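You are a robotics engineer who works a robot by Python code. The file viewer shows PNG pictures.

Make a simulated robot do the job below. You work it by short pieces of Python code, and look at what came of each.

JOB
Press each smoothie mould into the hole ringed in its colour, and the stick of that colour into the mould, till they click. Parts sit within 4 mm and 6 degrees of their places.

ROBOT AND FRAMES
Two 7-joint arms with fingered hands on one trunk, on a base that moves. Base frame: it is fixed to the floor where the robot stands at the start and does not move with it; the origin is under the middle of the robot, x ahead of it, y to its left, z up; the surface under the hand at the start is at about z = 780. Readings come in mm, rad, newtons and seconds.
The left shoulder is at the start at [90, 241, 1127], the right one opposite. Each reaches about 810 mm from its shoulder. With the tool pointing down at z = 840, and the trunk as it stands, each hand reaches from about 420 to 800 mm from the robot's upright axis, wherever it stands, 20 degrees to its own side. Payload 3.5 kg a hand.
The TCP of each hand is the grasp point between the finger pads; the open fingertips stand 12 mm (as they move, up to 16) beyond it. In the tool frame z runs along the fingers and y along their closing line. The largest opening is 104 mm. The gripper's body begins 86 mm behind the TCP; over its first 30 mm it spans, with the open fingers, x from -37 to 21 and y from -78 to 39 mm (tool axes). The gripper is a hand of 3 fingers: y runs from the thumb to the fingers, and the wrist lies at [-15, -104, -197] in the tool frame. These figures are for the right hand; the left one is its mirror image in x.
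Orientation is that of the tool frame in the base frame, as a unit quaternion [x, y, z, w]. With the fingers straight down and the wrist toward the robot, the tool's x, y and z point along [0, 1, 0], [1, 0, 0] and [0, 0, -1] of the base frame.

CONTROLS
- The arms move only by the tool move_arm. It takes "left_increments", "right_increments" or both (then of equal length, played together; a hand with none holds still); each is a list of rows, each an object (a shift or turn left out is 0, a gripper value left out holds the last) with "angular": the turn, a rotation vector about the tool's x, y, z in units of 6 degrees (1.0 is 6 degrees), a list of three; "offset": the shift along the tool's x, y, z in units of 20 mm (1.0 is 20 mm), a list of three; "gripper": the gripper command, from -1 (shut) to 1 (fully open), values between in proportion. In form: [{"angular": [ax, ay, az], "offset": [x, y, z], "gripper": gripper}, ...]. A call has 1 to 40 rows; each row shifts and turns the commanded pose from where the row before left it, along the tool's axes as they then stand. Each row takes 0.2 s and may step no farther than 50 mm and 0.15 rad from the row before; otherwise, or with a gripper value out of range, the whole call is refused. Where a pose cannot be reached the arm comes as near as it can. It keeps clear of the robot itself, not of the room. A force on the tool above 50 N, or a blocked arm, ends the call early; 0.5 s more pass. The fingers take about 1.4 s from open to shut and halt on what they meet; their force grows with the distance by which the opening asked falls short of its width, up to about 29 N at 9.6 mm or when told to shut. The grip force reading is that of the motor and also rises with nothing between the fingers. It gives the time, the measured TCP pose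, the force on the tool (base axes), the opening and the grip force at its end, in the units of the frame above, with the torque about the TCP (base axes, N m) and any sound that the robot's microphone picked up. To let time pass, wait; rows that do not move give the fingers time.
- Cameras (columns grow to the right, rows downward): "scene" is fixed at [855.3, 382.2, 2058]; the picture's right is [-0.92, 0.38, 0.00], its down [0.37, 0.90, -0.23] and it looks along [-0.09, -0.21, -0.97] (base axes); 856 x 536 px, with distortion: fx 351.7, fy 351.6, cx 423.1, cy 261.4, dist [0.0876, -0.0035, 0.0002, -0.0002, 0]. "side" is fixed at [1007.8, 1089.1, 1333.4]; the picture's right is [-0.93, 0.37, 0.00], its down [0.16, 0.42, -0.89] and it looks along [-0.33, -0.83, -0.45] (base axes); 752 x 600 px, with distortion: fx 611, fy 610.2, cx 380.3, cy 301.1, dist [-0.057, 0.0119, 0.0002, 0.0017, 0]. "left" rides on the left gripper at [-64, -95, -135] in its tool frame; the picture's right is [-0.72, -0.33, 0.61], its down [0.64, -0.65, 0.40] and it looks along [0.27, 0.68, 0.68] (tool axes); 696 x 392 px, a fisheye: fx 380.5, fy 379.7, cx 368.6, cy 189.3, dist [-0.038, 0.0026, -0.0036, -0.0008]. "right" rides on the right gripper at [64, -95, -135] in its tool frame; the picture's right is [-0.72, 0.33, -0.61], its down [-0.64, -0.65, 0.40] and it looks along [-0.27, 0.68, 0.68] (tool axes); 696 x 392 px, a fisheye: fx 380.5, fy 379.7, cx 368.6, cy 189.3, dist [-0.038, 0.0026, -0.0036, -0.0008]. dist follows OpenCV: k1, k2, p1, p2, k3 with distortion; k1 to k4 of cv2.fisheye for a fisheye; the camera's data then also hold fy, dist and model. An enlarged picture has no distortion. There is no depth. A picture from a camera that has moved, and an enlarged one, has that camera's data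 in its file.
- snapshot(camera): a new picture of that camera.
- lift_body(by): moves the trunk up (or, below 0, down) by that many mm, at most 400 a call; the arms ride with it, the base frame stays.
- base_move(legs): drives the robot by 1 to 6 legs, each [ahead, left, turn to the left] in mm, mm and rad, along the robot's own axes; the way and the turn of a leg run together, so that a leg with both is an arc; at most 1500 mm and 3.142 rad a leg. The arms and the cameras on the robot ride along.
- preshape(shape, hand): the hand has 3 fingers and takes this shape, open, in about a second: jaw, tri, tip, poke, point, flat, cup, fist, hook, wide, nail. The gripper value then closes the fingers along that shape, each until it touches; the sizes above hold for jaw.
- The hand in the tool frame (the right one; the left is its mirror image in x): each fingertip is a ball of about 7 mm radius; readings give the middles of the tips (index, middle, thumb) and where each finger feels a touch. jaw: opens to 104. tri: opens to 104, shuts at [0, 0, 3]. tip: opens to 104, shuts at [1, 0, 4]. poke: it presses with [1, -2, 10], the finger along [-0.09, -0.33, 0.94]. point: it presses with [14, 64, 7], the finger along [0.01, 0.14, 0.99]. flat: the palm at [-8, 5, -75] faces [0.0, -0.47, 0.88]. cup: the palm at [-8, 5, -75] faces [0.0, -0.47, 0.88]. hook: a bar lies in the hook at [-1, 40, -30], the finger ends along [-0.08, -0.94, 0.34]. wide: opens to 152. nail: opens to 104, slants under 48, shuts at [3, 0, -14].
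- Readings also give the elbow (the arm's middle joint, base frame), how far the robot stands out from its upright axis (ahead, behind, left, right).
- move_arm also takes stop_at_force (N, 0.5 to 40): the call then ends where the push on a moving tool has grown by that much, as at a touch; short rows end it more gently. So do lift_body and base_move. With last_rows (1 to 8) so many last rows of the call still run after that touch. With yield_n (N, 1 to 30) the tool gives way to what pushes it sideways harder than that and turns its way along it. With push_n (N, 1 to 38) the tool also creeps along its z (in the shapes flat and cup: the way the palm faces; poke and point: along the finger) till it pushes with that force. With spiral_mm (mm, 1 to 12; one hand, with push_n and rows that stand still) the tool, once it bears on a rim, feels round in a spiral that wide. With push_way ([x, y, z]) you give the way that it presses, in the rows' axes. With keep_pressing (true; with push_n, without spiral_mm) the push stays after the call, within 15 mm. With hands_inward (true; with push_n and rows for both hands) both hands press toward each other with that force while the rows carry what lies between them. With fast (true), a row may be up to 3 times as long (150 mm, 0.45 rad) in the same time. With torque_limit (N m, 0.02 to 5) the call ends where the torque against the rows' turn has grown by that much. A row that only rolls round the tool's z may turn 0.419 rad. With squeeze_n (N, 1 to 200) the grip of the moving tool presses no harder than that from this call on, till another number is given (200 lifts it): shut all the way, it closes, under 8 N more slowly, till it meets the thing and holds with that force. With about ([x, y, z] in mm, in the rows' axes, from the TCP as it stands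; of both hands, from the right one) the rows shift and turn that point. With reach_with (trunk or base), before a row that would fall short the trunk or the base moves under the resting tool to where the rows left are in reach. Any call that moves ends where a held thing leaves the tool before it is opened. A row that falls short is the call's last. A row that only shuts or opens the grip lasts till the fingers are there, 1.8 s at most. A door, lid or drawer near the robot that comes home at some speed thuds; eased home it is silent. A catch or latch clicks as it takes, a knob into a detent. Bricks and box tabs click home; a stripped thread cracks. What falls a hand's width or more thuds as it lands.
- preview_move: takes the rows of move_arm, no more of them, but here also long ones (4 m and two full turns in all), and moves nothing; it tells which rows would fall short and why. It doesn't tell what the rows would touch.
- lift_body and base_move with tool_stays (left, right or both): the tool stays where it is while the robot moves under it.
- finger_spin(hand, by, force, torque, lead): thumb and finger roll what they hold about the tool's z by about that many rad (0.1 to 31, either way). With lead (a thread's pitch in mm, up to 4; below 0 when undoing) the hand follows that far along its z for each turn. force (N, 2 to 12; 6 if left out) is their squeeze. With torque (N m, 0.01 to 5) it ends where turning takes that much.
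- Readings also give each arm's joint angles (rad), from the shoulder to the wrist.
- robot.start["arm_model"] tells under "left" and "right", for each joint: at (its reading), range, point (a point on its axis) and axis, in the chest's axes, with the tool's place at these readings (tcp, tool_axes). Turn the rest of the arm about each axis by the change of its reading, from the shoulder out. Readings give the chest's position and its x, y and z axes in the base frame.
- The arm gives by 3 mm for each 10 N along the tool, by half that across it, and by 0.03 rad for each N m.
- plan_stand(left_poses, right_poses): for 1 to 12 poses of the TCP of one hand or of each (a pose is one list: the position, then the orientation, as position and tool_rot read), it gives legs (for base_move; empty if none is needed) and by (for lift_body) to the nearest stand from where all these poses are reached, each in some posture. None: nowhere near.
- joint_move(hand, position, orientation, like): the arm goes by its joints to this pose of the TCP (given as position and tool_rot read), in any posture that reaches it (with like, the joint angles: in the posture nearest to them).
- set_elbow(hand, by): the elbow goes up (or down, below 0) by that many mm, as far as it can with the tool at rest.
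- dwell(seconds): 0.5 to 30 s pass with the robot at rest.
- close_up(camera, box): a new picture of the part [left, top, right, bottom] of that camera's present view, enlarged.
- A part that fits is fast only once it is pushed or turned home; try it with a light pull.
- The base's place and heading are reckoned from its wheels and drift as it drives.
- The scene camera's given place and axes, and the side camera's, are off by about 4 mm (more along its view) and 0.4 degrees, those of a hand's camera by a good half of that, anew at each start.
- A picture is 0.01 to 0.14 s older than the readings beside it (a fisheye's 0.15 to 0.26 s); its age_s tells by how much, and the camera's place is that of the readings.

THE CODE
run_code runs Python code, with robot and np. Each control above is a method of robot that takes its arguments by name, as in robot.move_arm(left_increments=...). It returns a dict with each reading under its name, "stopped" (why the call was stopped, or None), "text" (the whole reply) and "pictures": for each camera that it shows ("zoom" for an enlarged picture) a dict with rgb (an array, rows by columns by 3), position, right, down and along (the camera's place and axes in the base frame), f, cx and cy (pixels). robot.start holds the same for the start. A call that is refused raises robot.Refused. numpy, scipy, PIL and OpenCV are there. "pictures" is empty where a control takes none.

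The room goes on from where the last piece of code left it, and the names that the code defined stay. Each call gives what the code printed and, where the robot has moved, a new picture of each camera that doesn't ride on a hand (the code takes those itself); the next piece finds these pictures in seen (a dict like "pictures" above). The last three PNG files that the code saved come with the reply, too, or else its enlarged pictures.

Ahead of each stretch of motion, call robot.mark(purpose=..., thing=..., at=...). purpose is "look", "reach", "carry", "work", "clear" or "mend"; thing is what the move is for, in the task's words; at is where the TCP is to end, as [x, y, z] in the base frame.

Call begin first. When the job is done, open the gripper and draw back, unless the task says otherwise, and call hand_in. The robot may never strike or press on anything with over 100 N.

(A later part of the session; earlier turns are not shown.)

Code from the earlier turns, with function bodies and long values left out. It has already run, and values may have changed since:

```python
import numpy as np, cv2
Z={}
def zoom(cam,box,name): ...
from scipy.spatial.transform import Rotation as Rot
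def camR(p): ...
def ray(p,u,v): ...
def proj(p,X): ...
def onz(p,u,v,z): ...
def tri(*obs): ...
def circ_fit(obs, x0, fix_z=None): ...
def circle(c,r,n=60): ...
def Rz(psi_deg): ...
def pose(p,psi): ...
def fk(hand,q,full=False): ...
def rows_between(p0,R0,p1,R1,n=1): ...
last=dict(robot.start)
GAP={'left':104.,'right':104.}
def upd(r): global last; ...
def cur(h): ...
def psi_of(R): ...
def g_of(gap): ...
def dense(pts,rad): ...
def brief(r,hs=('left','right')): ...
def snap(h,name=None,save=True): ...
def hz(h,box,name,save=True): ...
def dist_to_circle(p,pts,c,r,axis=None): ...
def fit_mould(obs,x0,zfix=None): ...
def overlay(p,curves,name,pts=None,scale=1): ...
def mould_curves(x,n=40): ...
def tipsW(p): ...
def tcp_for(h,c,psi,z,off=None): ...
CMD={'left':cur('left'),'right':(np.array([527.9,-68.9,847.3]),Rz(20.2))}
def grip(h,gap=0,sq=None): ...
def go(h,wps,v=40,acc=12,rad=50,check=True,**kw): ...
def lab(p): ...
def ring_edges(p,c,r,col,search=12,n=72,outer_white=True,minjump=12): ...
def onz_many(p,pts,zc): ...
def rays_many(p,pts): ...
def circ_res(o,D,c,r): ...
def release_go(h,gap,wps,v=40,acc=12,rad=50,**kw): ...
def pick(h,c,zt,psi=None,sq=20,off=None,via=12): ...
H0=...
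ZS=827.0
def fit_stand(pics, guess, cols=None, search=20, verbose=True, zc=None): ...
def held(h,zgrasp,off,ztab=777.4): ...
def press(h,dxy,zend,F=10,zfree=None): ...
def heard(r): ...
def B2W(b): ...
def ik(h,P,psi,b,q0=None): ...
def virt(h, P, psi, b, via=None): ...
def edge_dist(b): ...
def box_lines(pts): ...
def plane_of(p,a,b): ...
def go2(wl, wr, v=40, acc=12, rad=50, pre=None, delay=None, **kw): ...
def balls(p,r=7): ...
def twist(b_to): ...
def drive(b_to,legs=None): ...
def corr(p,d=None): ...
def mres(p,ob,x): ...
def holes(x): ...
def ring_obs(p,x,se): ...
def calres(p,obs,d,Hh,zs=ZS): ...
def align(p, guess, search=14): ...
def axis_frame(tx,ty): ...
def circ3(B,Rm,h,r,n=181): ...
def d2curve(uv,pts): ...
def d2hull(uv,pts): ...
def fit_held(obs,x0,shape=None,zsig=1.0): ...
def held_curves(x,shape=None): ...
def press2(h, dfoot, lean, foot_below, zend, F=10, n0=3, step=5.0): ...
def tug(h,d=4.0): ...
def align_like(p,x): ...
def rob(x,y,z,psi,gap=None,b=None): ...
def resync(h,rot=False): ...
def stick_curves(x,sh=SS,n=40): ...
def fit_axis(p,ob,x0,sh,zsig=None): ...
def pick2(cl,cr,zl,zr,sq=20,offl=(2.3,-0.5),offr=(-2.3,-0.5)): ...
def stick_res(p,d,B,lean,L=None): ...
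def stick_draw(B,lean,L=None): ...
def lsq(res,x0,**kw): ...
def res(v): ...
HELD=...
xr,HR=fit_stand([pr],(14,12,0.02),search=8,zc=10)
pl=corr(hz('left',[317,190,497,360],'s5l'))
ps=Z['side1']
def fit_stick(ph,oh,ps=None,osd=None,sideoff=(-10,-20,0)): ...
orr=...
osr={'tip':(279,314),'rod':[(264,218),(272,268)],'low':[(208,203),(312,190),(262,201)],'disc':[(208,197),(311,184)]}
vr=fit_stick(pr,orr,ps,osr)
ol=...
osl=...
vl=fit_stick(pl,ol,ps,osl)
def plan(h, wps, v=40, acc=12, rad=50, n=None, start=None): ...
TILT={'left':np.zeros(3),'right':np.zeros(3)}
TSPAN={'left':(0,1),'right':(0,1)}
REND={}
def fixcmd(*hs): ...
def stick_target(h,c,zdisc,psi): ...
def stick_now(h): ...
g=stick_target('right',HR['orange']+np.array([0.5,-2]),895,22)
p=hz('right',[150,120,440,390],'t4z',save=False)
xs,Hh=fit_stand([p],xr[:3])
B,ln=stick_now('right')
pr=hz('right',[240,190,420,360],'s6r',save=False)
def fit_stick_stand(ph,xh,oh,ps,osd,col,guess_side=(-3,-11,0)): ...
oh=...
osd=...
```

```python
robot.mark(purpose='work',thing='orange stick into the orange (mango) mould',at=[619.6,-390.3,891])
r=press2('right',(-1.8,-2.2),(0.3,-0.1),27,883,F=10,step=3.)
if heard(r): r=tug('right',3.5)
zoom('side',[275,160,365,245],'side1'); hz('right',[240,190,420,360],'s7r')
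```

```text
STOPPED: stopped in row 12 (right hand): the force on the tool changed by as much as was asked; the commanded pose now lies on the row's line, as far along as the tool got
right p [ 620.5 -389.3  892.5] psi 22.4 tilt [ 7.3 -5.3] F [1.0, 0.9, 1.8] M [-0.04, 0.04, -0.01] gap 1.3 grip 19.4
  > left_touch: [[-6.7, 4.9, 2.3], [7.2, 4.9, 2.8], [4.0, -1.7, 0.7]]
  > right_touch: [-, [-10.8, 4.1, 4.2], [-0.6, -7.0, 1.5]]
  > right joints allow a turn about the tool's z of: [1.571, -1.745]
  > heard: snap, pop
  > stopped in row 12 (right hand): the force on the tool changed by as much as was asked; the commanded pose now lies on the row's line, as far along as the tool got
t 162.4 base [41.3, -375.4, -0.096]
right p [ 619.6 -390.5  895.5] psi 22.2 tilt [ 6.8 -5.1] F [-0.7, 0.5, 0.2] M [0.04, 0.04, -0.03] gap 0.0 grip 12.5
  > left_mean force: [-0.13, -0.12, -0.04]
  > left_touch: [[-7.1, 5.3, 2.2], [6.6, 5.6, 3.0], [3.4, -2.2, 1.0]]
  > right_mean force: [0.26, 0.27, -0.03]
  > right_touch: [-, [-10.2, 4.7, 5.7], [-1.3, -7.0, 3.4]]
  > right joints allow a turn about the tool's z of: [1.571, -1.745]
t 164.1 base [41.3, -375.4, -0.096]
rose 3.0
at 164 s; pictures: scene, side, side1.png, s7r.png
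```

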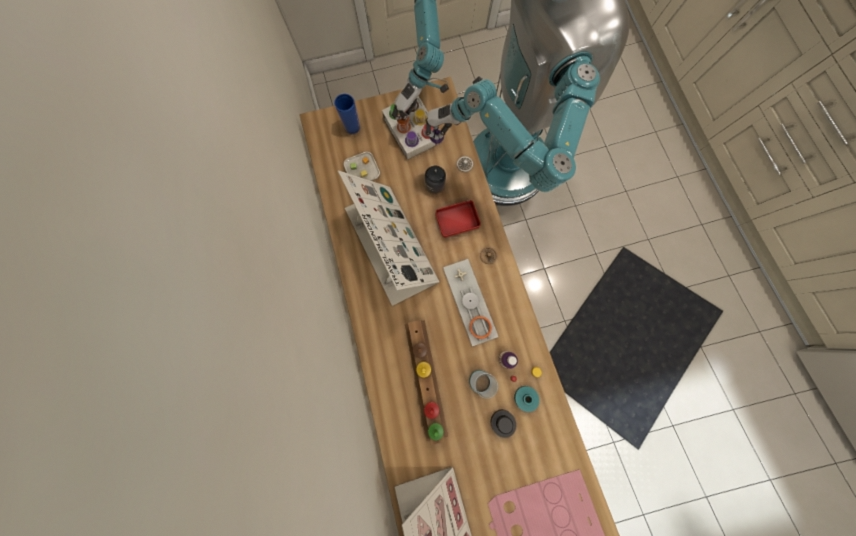

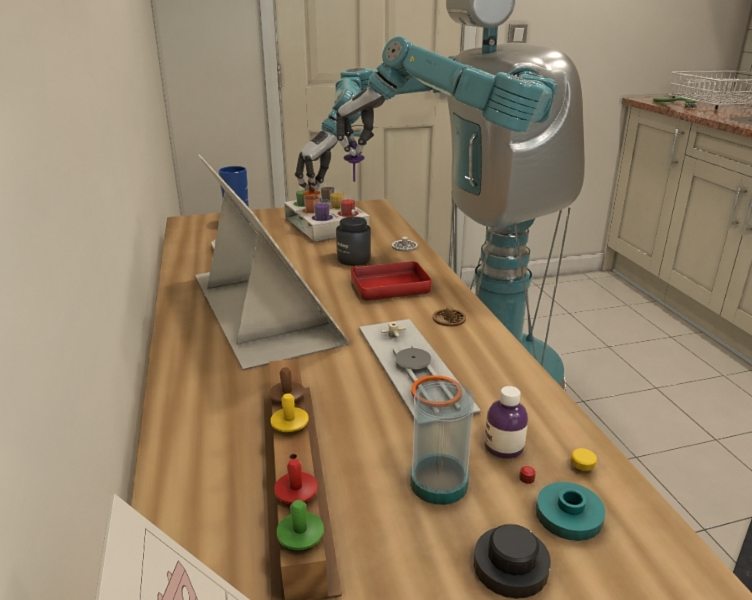

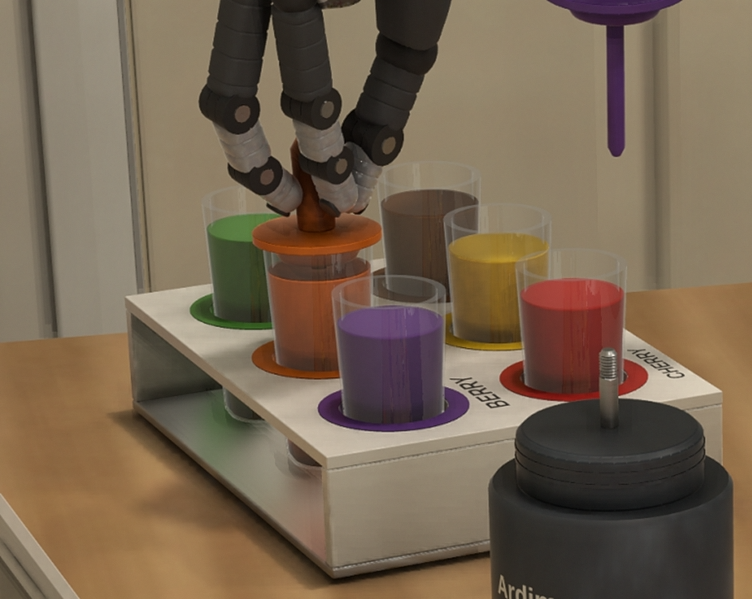

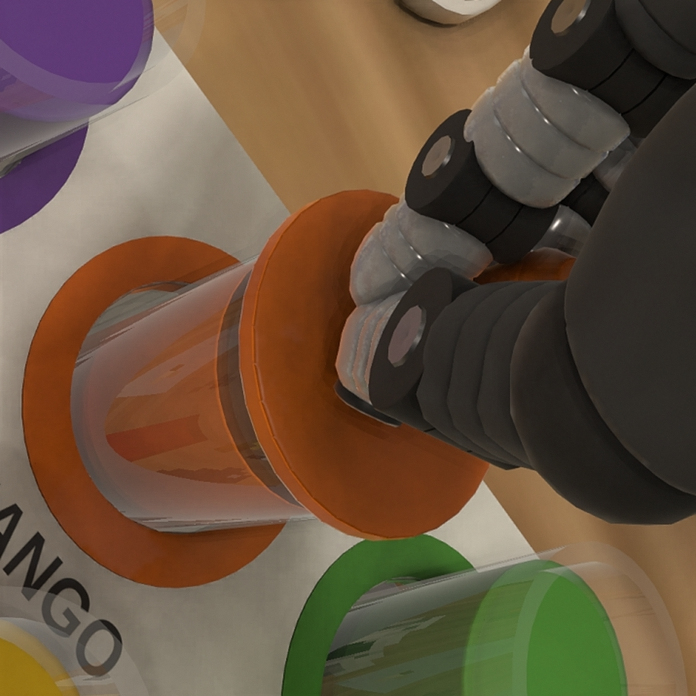

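```python
print(last['left_fingertips'],last['left_finger_gap'],last['left_finger_force'],last['right_fingertips'])
pl=corr(hz('left',[317,190,497,360],'s6l'))
zoom('side',[320,120,390,195],'side2'); zoom('scene',[380,90,460,160],'sc1')
```

```text
[[-12.1, 3.9, 4.9], [10.6, 4.0, 4.8], [7.0, -5.3, 0.0]] 0.2 14.5 [[5.9, -3.0, 2.5], [-11.3, 8.8, 6.0], [1.4, -11.2, 2.5]]
at 164 s; pictures: s6l.png, side2.png, sc1.png
```

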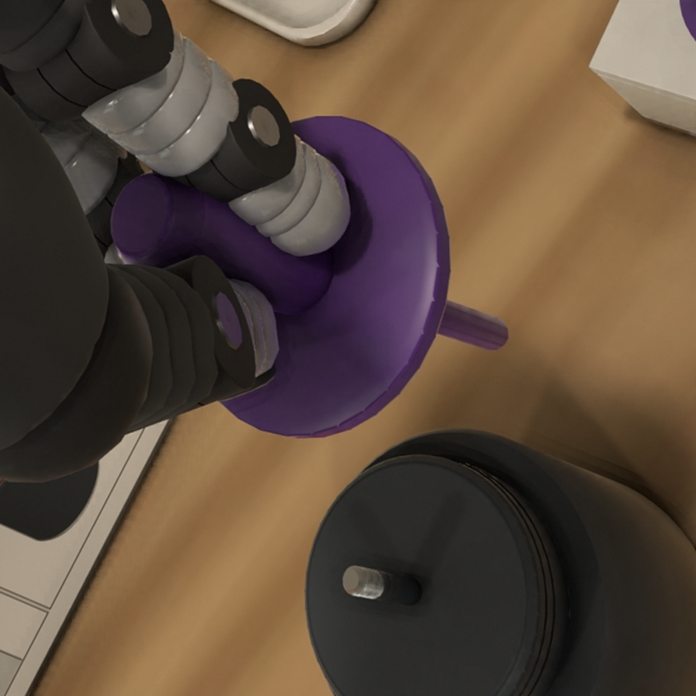

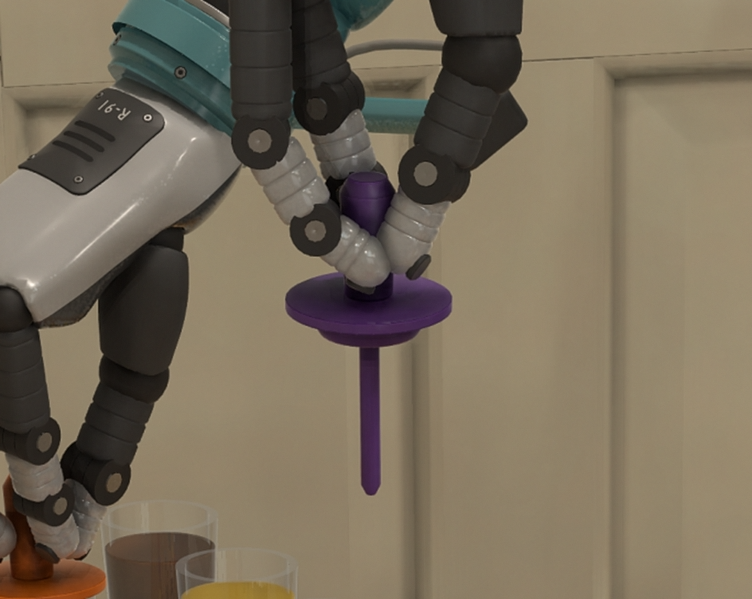

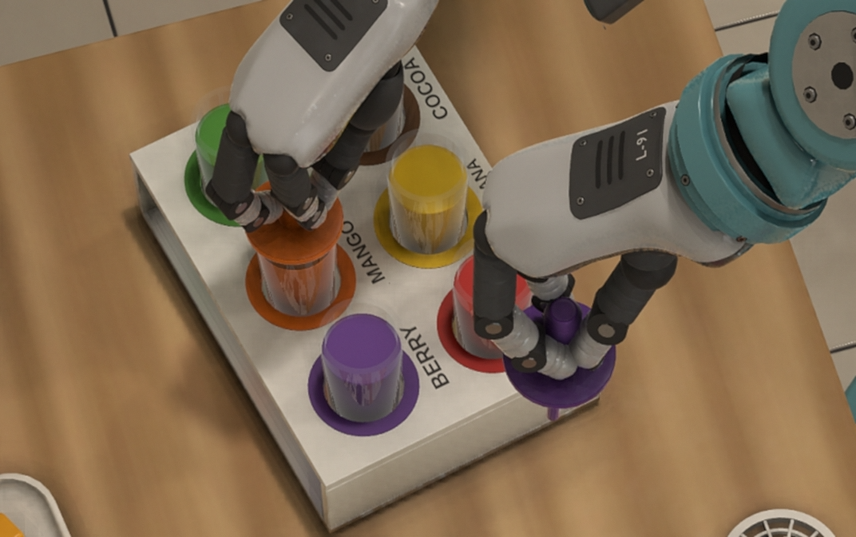

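```python
ol={'disc':[(330,116),(300,120),(380,134),(415,175),(435,245),(425,320),(388,385),(330,427),(285,432),(245,418),(224,402)],'low':[(450,250),(437,330),(390,396),(300,437)],'tip':(491,335),'topc':(144,218),'rod':[(443,317)]}
osl={'tip':(371,485),'rod':[(369,352),(370,420)],'topc':(368,177),'disc':[(286,298),(452,296),(370,322),(310,279),(430,280)],'low':[(370,331)]}
vl=fit_stick(pl,ol); vl=fit_stick(pl,ol,Z['side2'],osl)
off,ax=HELD['left']
for zt in (4.5,0,-10): print('handle middle at tool z',zt,off+ax*(off[2]-zt)/abs(ax[2]))
overlay(pl,stick_draw(vl[:3],vl[3:5])+balls(pl),'o1',tipsW(pl))
pr=Z['s7r']
oh={'disc':[(345,189),(385,195),(300,208),(265,262),(253,335),(268,410),(312,480),(385,533),(445,518),(485,465)],'low':[(240,335),(254,415),(385,539),(308,499)]}
xs,Hh=fit_stand([hz('right',[150,120,440,390],'t5z',save=False)],xs[:3])
osd={'low':[(253,238),(381,234),(317,254)],'disc':[(253,232),(381,228),(317,248),(280,217),(355,214)]}
vr=fit_stick(pr,oh,Z['side1'],osd); print(vr[:2]-Hh['orange'],vr[2]-xs[3])
off,ax=HELD['right']; print('right handle middle',off+ax*(off[2]-4)/abs(ax[2]))
overlay(pr,stick_draw(vr[:3],vr[3:5])+balls(pr),'o2',tipsW(pr))
```

```text
left disc [ 565.2 -208.3 1001.6] lean [0.8 4.6] in tool [ 2.4  7.1 21.4] [ 4.5 -1.3] max res 0.6 mean 0.24
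left disc [ 565.1 -208.4 1001.8] lean [0.9 4.4] in tool [ 2.3  7.  21.3] [ 4.4 -1.2] max res 0.6 mean 0.19
handle middle at tool z 4.5 [3.6 6.7 4.5]
handle middle at tool z 0 [3.9 6.6 0. ]
handle middle at tool z -10 [  4.7   6.4 -10. ]
stand fit [8.537, 6.734, 0.027, 826.708] {'yellow': 22, 'red': 14, 'orange': 44, 'purple': 50, 'green': 45} med res 0.06
right disc [ 619.9 -398.7  874.9] lean [ 1.8 -0.9] in tool [-5.1 -4.3 21.1] [-8.8  5.6] max res 0.8 mean 0.21
[ 0.  -2.5] 48.23184339287252
right handle middle [-7.7 -2.6  4. ]
at 164 s; pictures: o1.png, o2.png
```

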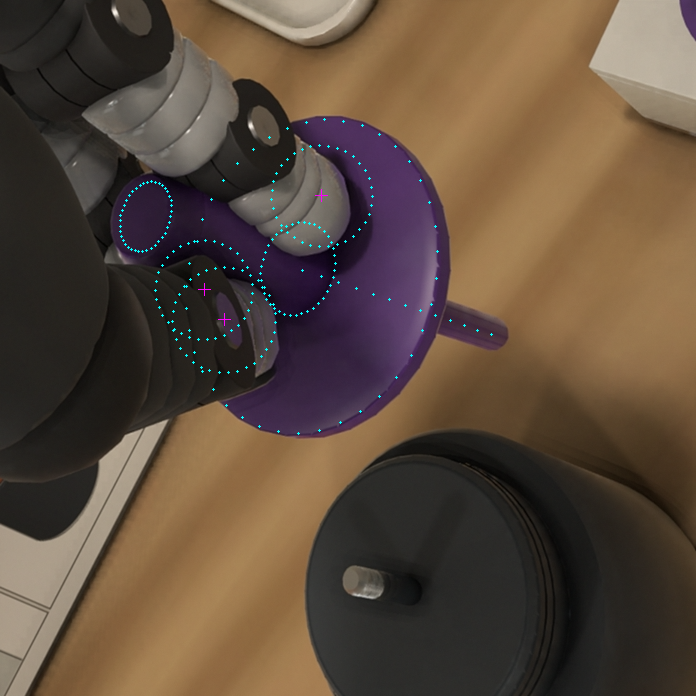

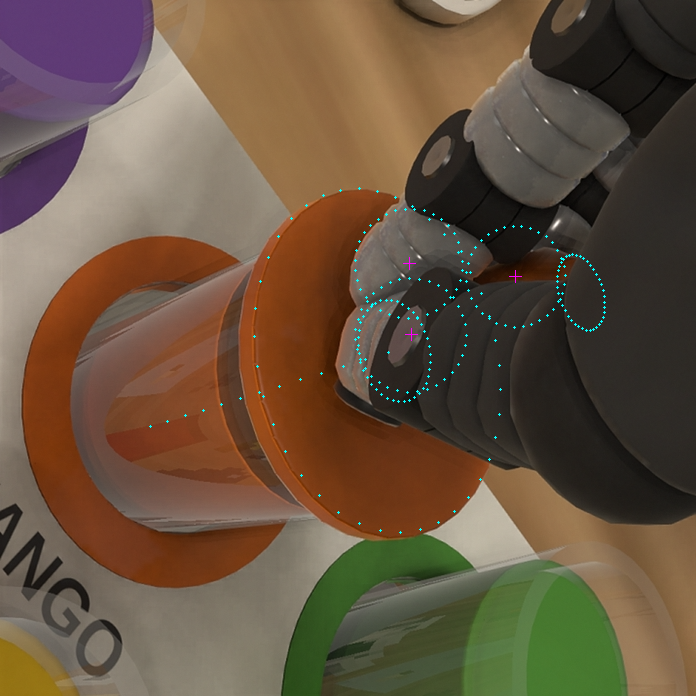

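```python
g=tcp_for('right',Hh['orange'],22,891.5,(-2.5,-1.0))
robot.mark(purpose='mend',thing='orange stick',at=list(g[:3]))
resync('right',True); GAP['right']=0
r=upd(robot.move_arm(right_increments=[{'gripper':g_of(30)}])); GAP['right']=30; brief(r,('right',))
r=go('right',[g],v=4,acc=3); fixcmd('right')
pr=hz('right',[240,190,420,360],'s8r',save=False)
overlay(pr,stick_draw(np.array([*Hh['orange'],xs[3]+47.3]),(0,0))+balls(pr),'o1',tipsW(pr))
zoom('side',[275,160,365,245],'side1'); print(last['left_fingertips'])
```

```text
right p [ 619.7 -390.5  895.3] psi 22.3 tilt [ 6.8 -5.3] F [-0.2, 0.0, 0.1] M [0.03, -0.01, 0.01] gap 31.3 grip 0.1
  > left_mean force: [-0.06, 0.01, -0.12]
  > left_touch: [[-6.6, 4.8, 1.5], [6.4, 4.7, 3.2], [3.8, -3.0, 0.5]]
  > right_mean force: [-0.13, 0.04, -0.03]
  > right joints allow a turn about the tool's z of: [1.571, -1.745]
t 165.6 base [41.3, -375.4, -0.096]
right p [ 619.8 -393.3  890. ] psi 22.0 tilt [ 0.  -0.2] F [0.4, 0.2, -0.5] M [0.01, 0.0, -0.04] gap 31.4 grip 0.1
  > left_touch: [[-7.5, 5.6, 1.6], [7.4, 5.6, 3.5], [3.4, -2.1, 0.9]]
  > right joints allow a turn about the tool's z of: [1.571, -1.571]
t 166.6 base [41.3, -375.4, -0.096]
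[[-12.1, 3.9, 4.9], [10.6, 4.0, 4.8], [7.0, -5.3, 0.0]]
at 167 s; pictures: scene, side, o1.png, side1.png
```

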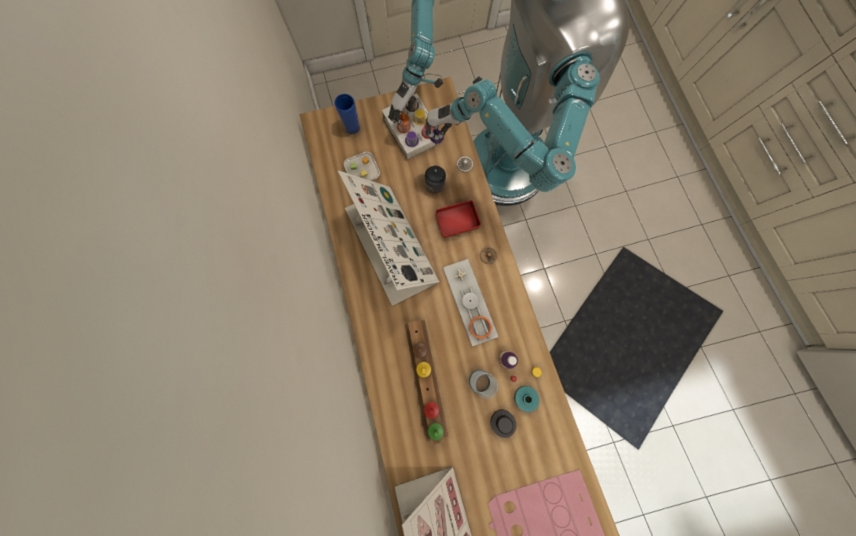

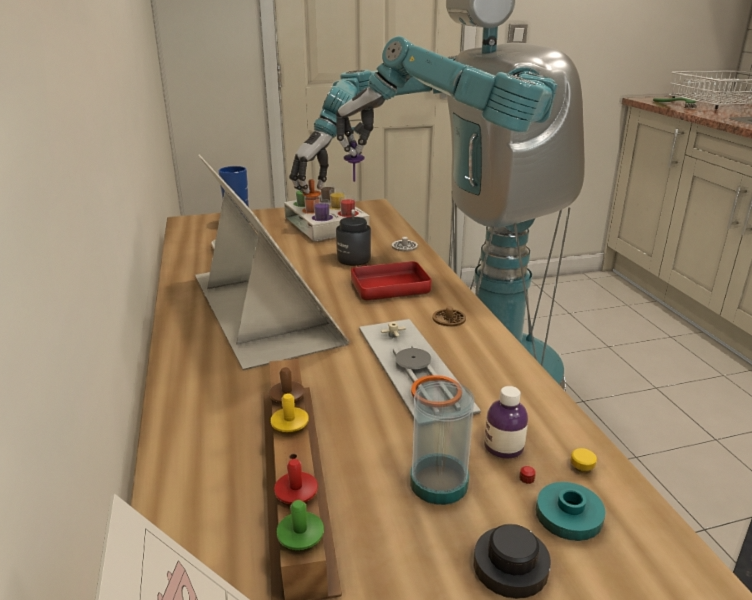

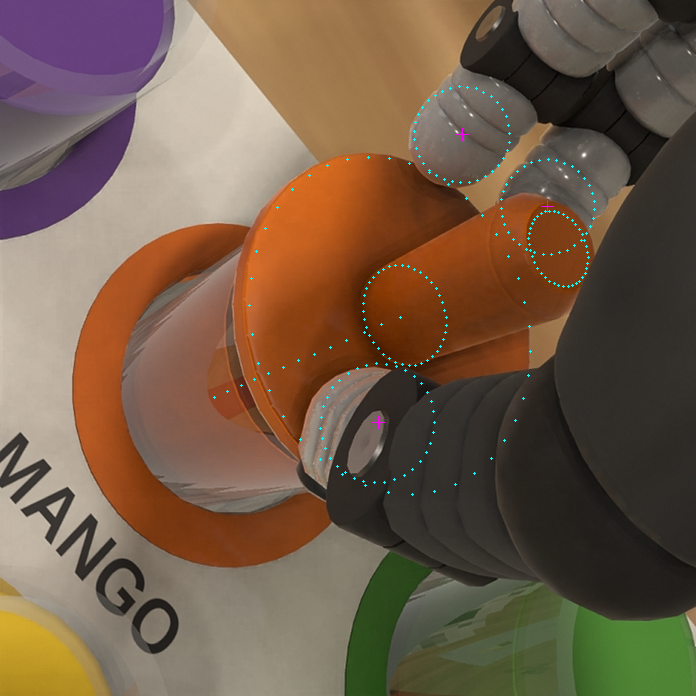

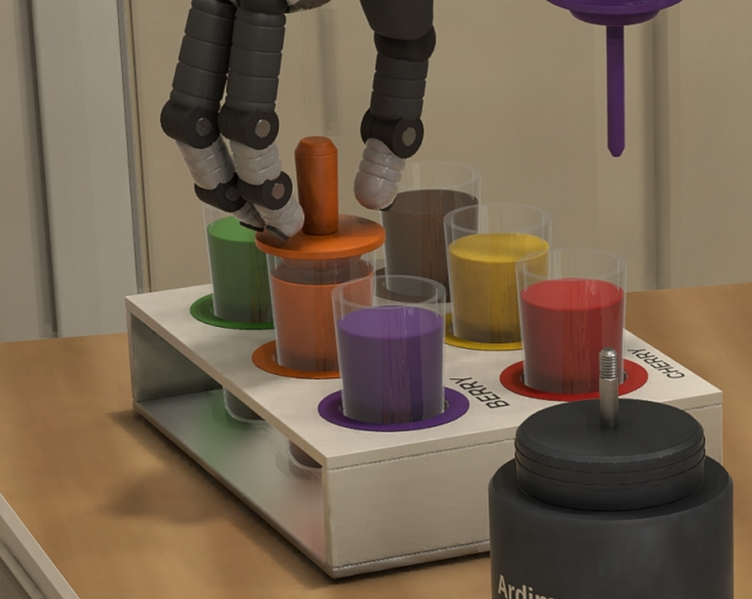

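```python
r=grip('right',7,10)
pr=hz('right',[240,190,420,360],'s9r',save=False)
overlay(pr,stick_draw(np.array([*Hh['orange'],xs[3]+47.3]),(0,0))+balls(pr),'o1',tipsW(pr))
zoom('side',[290,170,340,215],'side1')
```

```text
right p [ 620.1 -393.4  889.5] psi 22.0 tilt [ 0.1 -0.2] F [0.2, -0.3, -0.8] M [-0.01, 0.02, -0.02] gap 10.2 grip 9.5
  > left_mean force: [-0.13, -0.03, -0.16]
  > left_touch: [[-6.9, 4.8, 2.1], [7.2, 5.6, 3.6], [3.5, -2.1, 1.3]]
  > right_mean force: [0.11, -0.12, 0.17]
  > right_touch: [[1.7, 6.4, 3.2], [-8.1, 6.0, 2.9], [0.0, -6.2, 2.2]]
  > right joints allow a turn about the tool's z of: [1.571, -1.571]
t 167.8 base [41.3, -375.4, -0.096]
[[4.8, 8.5, 2.5], [-11.0, 9.0, 4.4], [0.9, -12.1, 1.8]]
at 168 s; pictures: scene, side, o1.png, side1.png
```

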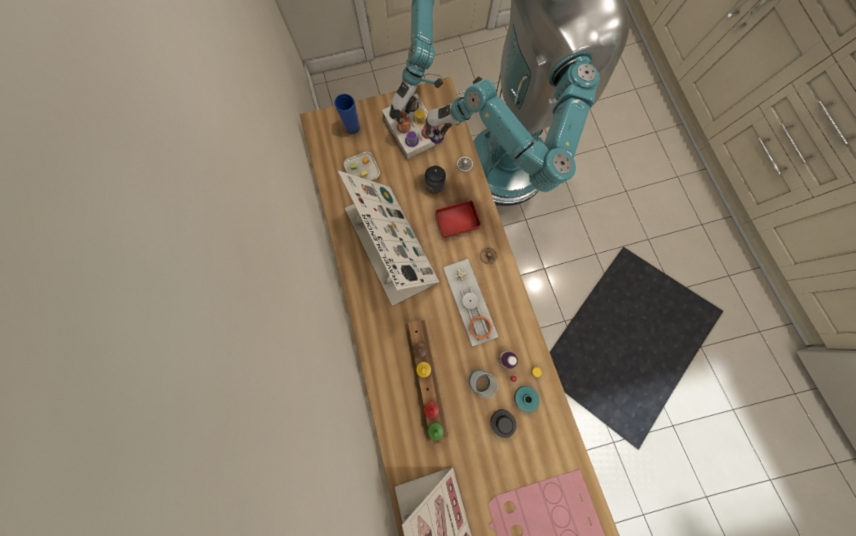

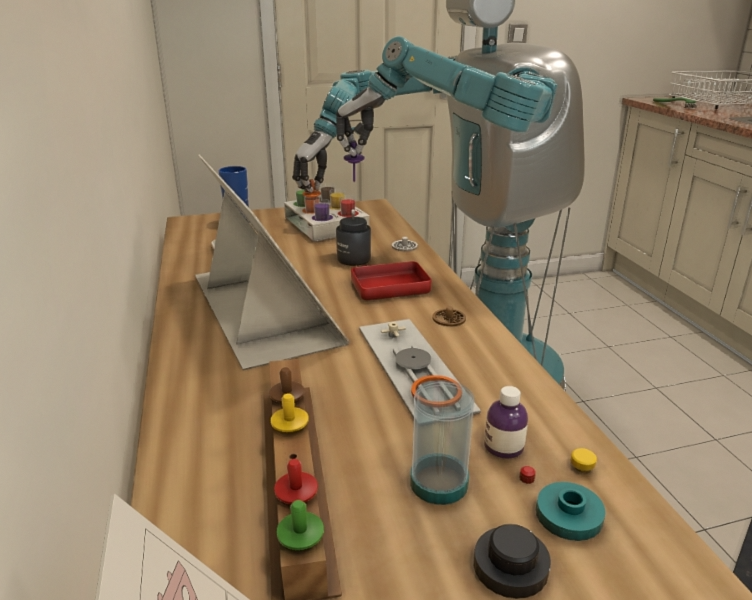

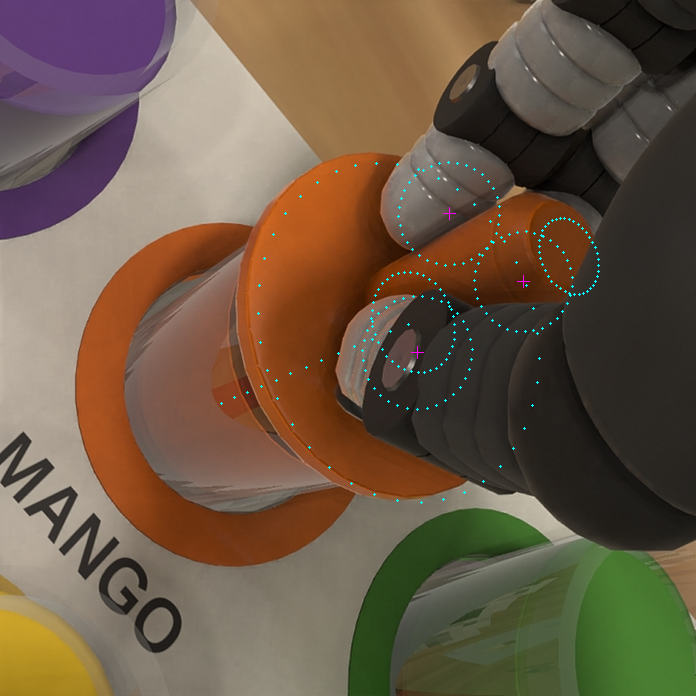

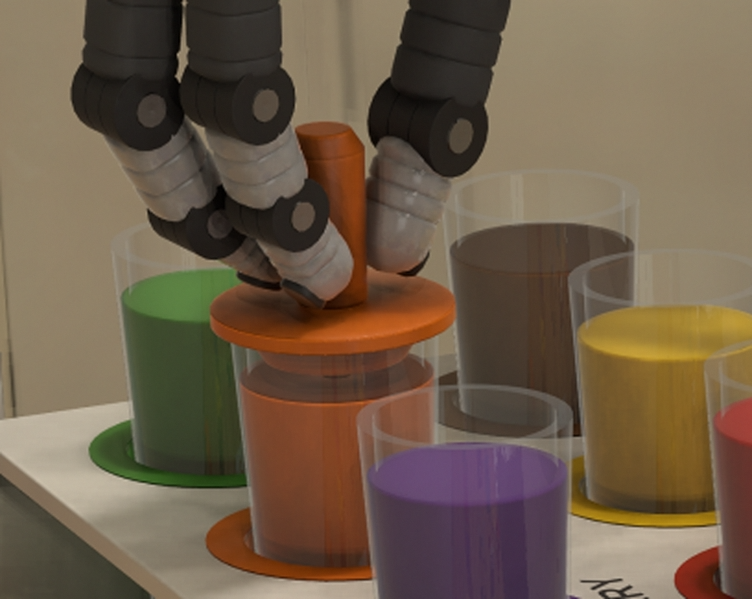

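```python
robot.mark(purpose='work',thing='orange stick into the orange (mango) mould',at=[620,-393.4,888])
c=CMD['right'][0]
r=go('right',[(c[0],c[1],c[2]+12,22)],v=6,acc=4); fixcmd('right')
def press3(h,zend,F=10,step=2.5):
    p0=cur(h)[0]; R=CMD[h][1]; n=int(np.ceil((p0[2]-zend)/step)); o=[float(v) for v in R.T@np.array([0,0,-(p0[2]-zend)/n/20])]
    r=upd(robot.move_arm(**{h+'_increments':[{'offset':o}]*n},stop_at_force=F))
    CMD[h]=(np.array([*CMD[h][0][:2],cur(h)[0][2] if r['stopped'] else zend]),R); brief(r,(h,)); return r
r=press3('right',879,10)
zoom('side',[290,170,340,215],'side1'); print(last['right_fingertips'])
```

```text
right p [ 619.9 -394.3  903.4] psi 22.0 tilt [ 0.1 -0.2] F [-0.3, -0.9, -0.9] M [0.01, -0.01, 0.01] gap 9.4 grip 7.4
  > left_touch: [[-7.1, 4.3, 2.0], [7.0, 4.5, 2.7], [4.8, -1.7, 0.5]]
  > right_touch: [[2.9, 4.9, 3.5], [-6.8, 4.9, 3.5], [-1.5, -7.4, 1.4]]
  > right joints allow a turn about the tool's z of: [1.571, -1.571]
t 169.1 base [41.3, -375.4, -0.096]
STOPPED: stopped in row 10 (right hand): the force on the tool changed by as much as was asked; the commanded pose now lies on the row's line, as far along as the tool got
right p [ 621.7 -394.1  888.4] psi 22.2 tilt [ 0.3 -0.2] F [-1.0, 0.0, 1.3] M [-0.02, -0.02, 0.03] gap 9.8 grip 8.2
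  > left_touch: [[-7.2, 4.7, 1.9], [6.9, 5.4, 2.9], [3.7, -2.1, 0.6]]
  > right_touch: [[1.9, 5.5, 2.9], [-7.1, 5.8, 2.4], [-1.1, -6.0, 2.2]]
  > right joints allow a turn about the tool's z of: [1.571, -1.396]
  > stopped in row 10 (right hand): the force on the tool changed by as much as was asked; the commanded pose now lies on the row's line, as far along as the tool got
t 171.8 base [41.3, -375.4, -0.096]
[[6.0, 8.8, 3.7], [-11.2, 8.6, 2.4], [-0.6, -12.2, 2.7]]
at 172 s; pictures: scene, side, side1.png
```

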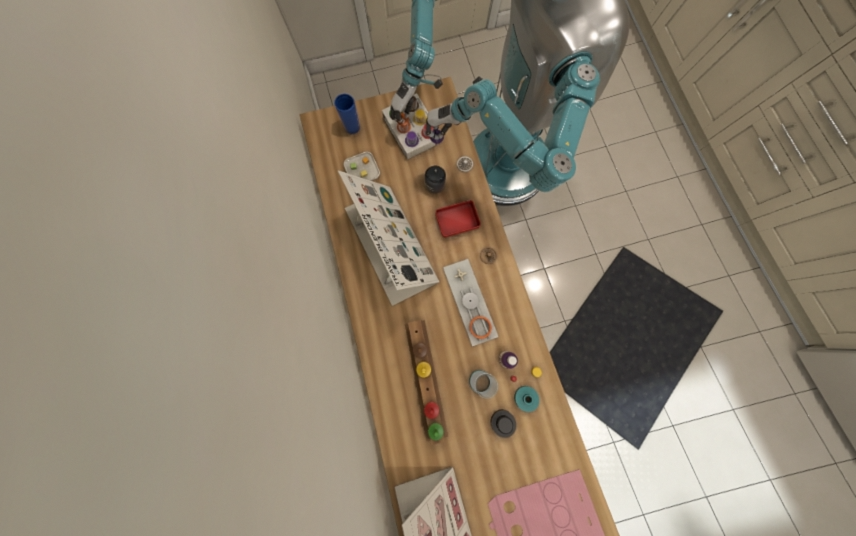

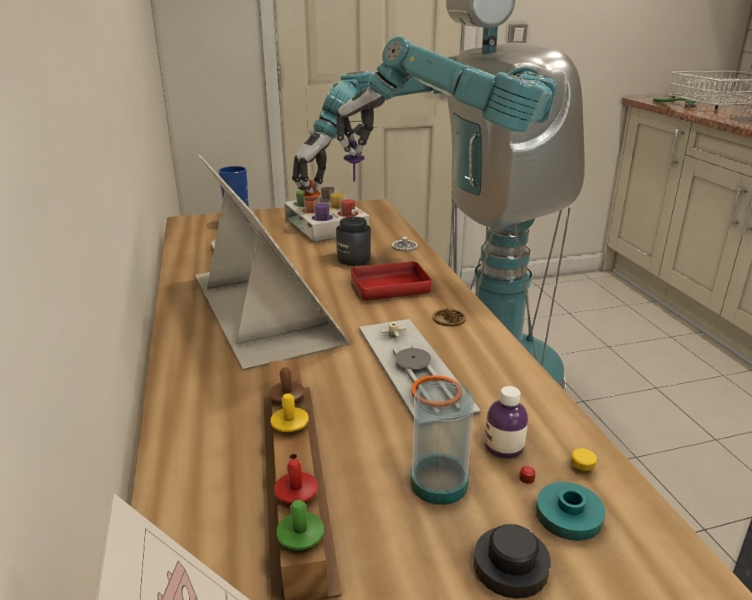

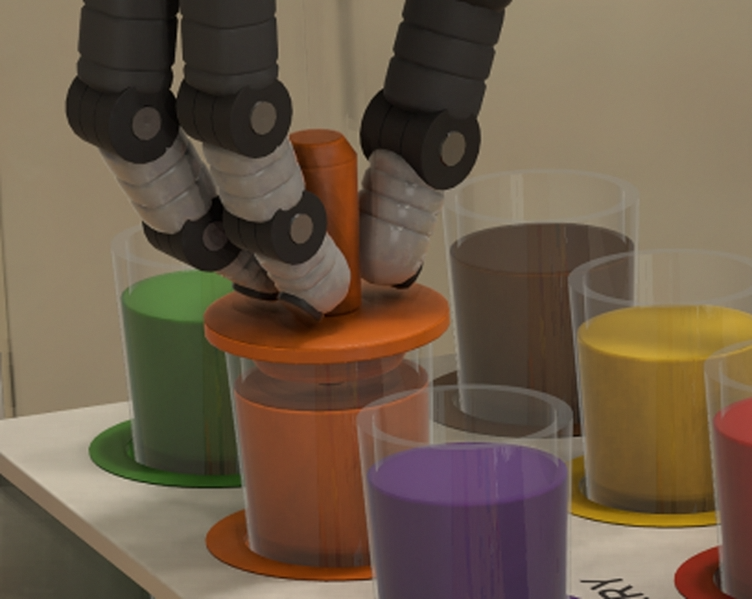

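```python
p=Z['side1']; Z['seat_o']=p
r=tug('right',3.5)
zoom('side',[290,170,340,215],'side1')
```

```text
right p [ 620.2 -394.4  889.9] psi 22.0 tilt [ 0.1 -0.3] F [-0.4, 0.1, -1.1] M [-0.01, -0.02, -0.02] gap 9.7 grip 7.4
  > left_mean force: [-0.02, -0.28, -0.36]
  > left_touch: [[-7.4, 5.0, 2.3], [7.3, 4.6, 2.9], [4.3, -1.7, 1.0]]
  > right_mean force: [-0.31, -0.33, -0.78]
  > right_touch: [[1.9, 4.6, 2.9], [-7.9, 5.7, 2.7], [-0.9, -5.8, 1.1]]
  > right joints allow a turn about the tool's z of: [1.571, -1.396]
t 172.8 base [41.3, -375.4, -0.096]
rose 1.5
at 173 s; pictures: scene, side, side1.png
```

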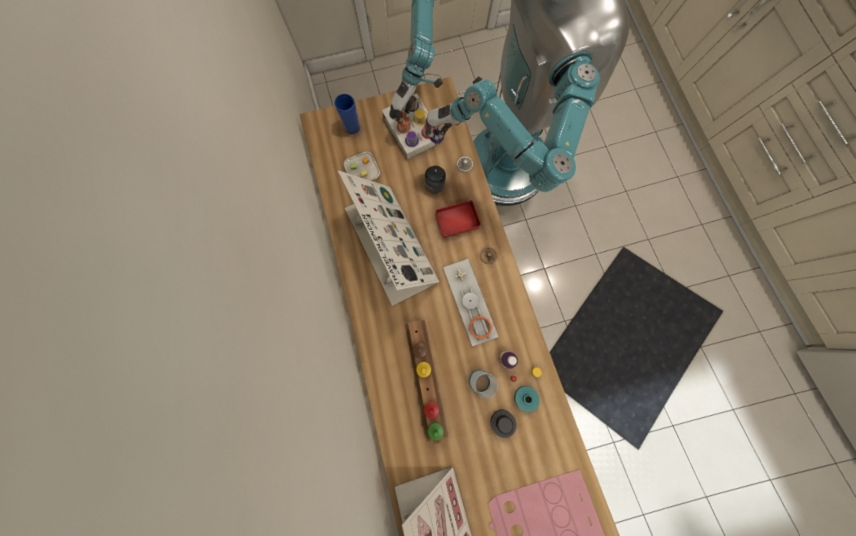

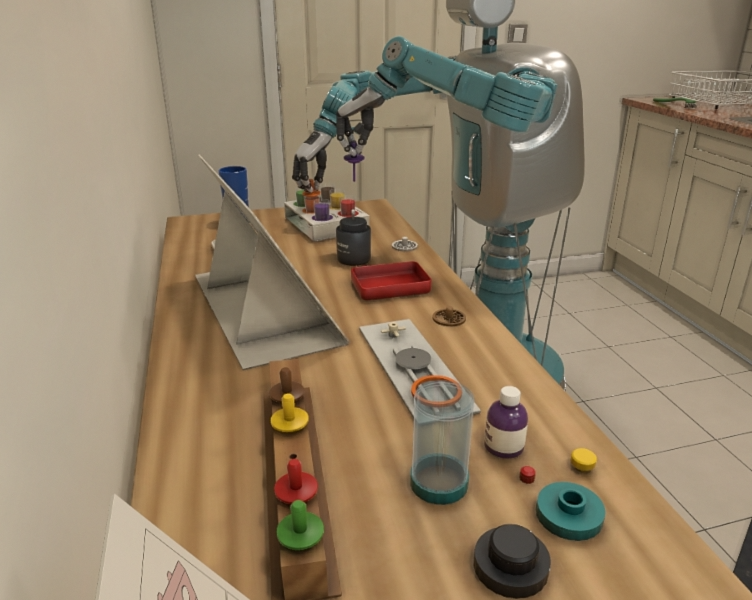

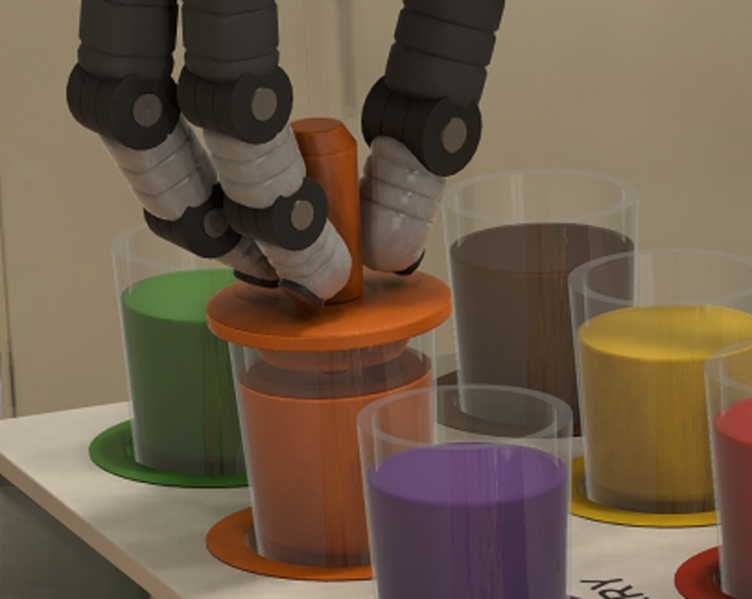

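```python
p=hz('right',[150,120,440,390],'t6z',save=False); xs,Hh=fit_stand([p],xs[:3])
pr=hz('right',[240,190,420,360],'s10r',save=False); qh=align_like(pr,xs)
ps=zoom('side',[280,165,360,245],'side1'); qs,xa=align(ps,(-3,-11,0)); print(xa)
MS3={'bot':(0,15.9),'liq':(73.5,18.8),'rim':(84,20.4),'plate':(40.7,18.1),'disc':(86.8,23.9)}
x=np.array([*H0['orange'],ZS-40.7+2.3,0,0])
overlay(qh,held_curves(x,MS3),'o1'); overlay(qs,held_curves(x,MS3)+held_curves([*H0['green'],ZS-40.7,0,0],MS3)[:3],'o2')
```

```text
stand fit [7.436, 8.047, 0.028, 826.379] {'brown': 13, 'yellow': 33, 'red': 24, 'orange': 49, 'purple': 51, 'green': 51} med res 0.07
[ -4.3 -14.   -0.  824. ]
at 173 s; pictures: side1.png, o1.png, o2.png
```

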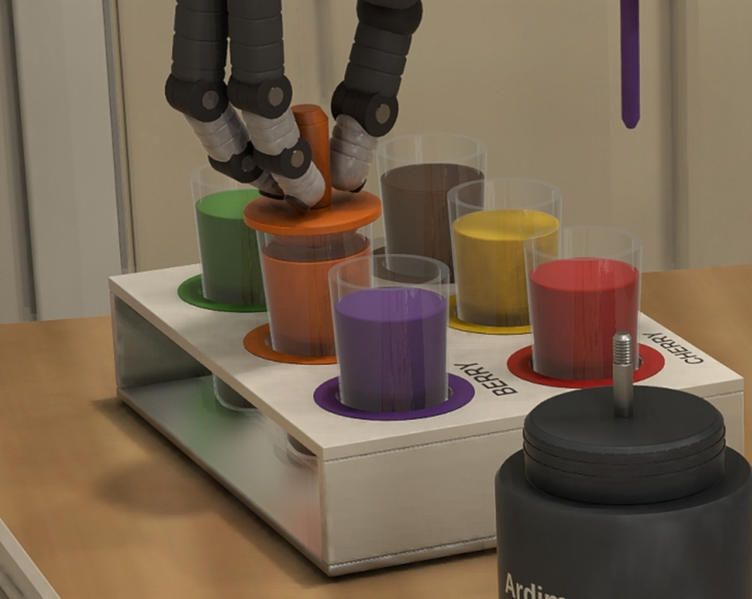

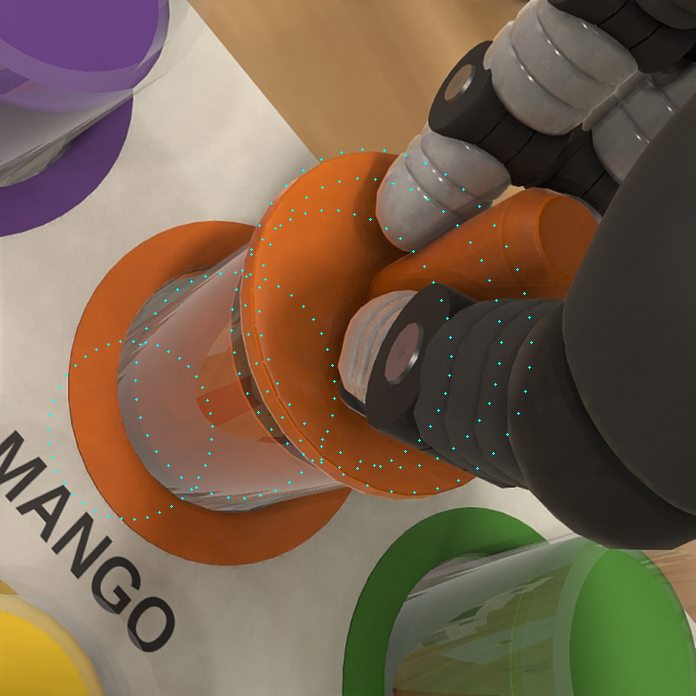

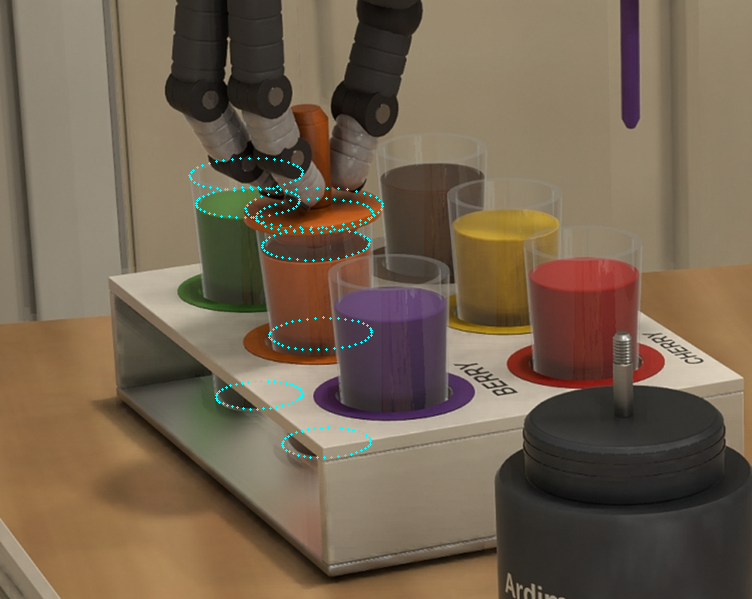

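```python
ps2=zoom('side',[295,195,335,235],'side2'); qs2=align_like(ps2,xa)
pr2=hz('right',[255,240,345,330],'s11r'); qh2=align_like(pr2,xs)
overlay(qs2,held_curves(x,MS3)[:1]+held_curves(x,MS3)[3:4]+held_curves([*H0['green'],ZS-40.7,0,0],MS3)[:1]+[circle((*H0['orange'],ZS),27.8)],'o2')
```

```text
at 173 s; pictures: side2.png, s11r.png, o2.png
```

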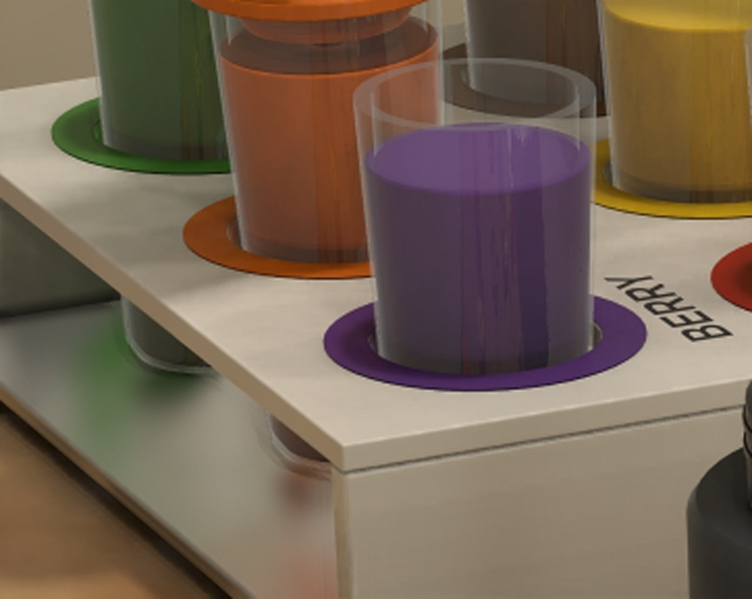

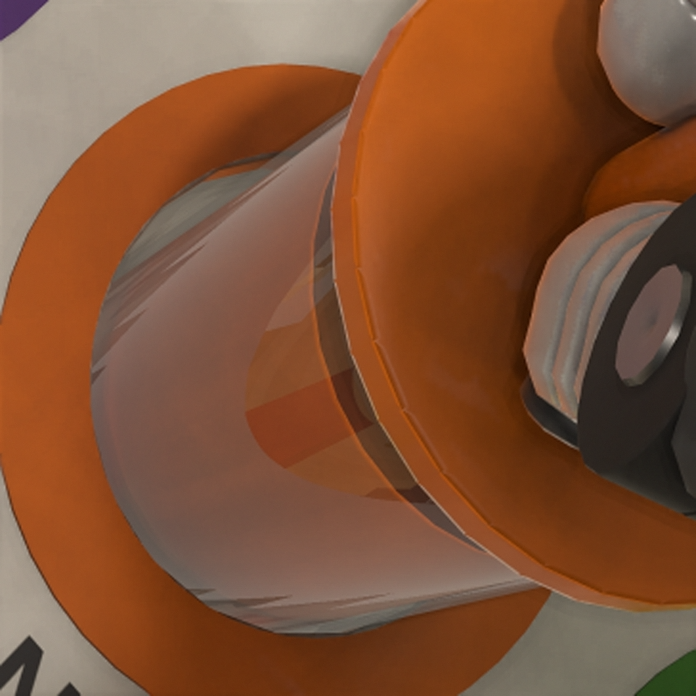

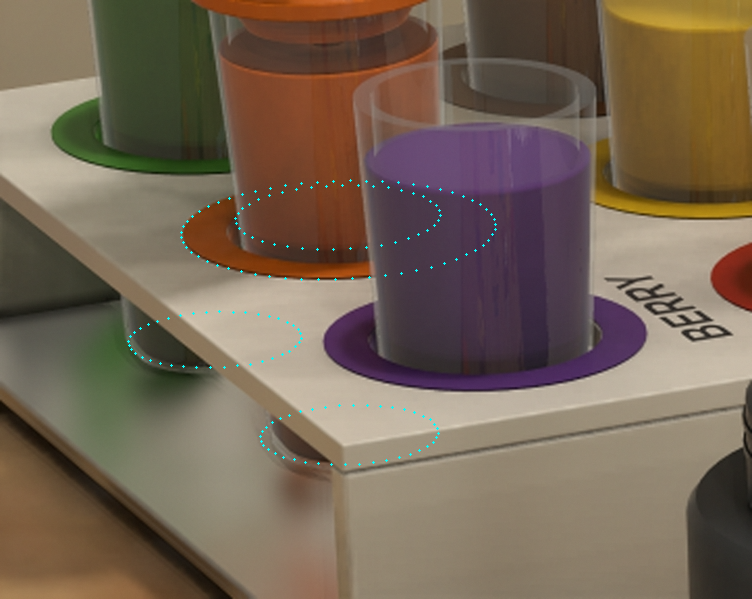

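```python
robot.mark(purpose='mend',thing='orange (mango) mould with its stick',at=[620,-394,938])
resync('right',True); c,R0=CMD['right']; Q=axis_frame(1.5,0).T; R1=Q@R0
TILT['right']=Rot.from_matrix(Rz(psi_of(R0)).T@R1).as_rotvec(); TSPAN['right']=(0,0.6)
r=go('right',[(c[0]-0.8,c[1],c[2]+47,psi_of(R0))],v=14,acc=5); fixcmd('right')
p=hz('right',[150,120,440,390],'t7z',save=False); xs,Hh=fit_stand([p],xs[:3])
pr=hz('right',[220,190,420,380],'s12r',save=False); qh=align_like(pr,xs)
ps=zoom('side',[285,160,350,225],'side1'); qs=align_like(ps,xa)
x=np.array([*H0['orange'],ZS-40.7+2.0+47,0,0])
overlay(qh,held_curves(x,MS3),'o1'); overlay(qs,held_curves(x,MS3),'o2')
```

```text
right p [ 619.6 -394.1  936.9] psi 22.1 tilt [ 1.7 -0.2] F [0.0, 0.1, -1.4] M [0.03, 0.05, 0.0] gap 9.7 grip 7.1
  > left_touch: [[-7.6, 5.4, 1.8], [6.9, 6.0, 2.7], [4.5, -1.5, 0.6]]
  > right_touch: [[1.9, 5.3, 2.5], [-7.8, 5.9, 3.2], [-1.1, -5.4, 1.4]]
  > right joints allow a turn about the tool's z of: [1.745, -1.571]
t 174.4 base [41.3, -375.4, -0.096]
stand fit [8.168, 6.111, 0.025, 827.769] {'brown': 6, 'yellow': 34, 'red': 29, 'orange': 53, 'purple': 56, 'green': 45} med res 0.08
at 175 s; pictures: scene, side, side1.png, o1.png, o2.png
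```

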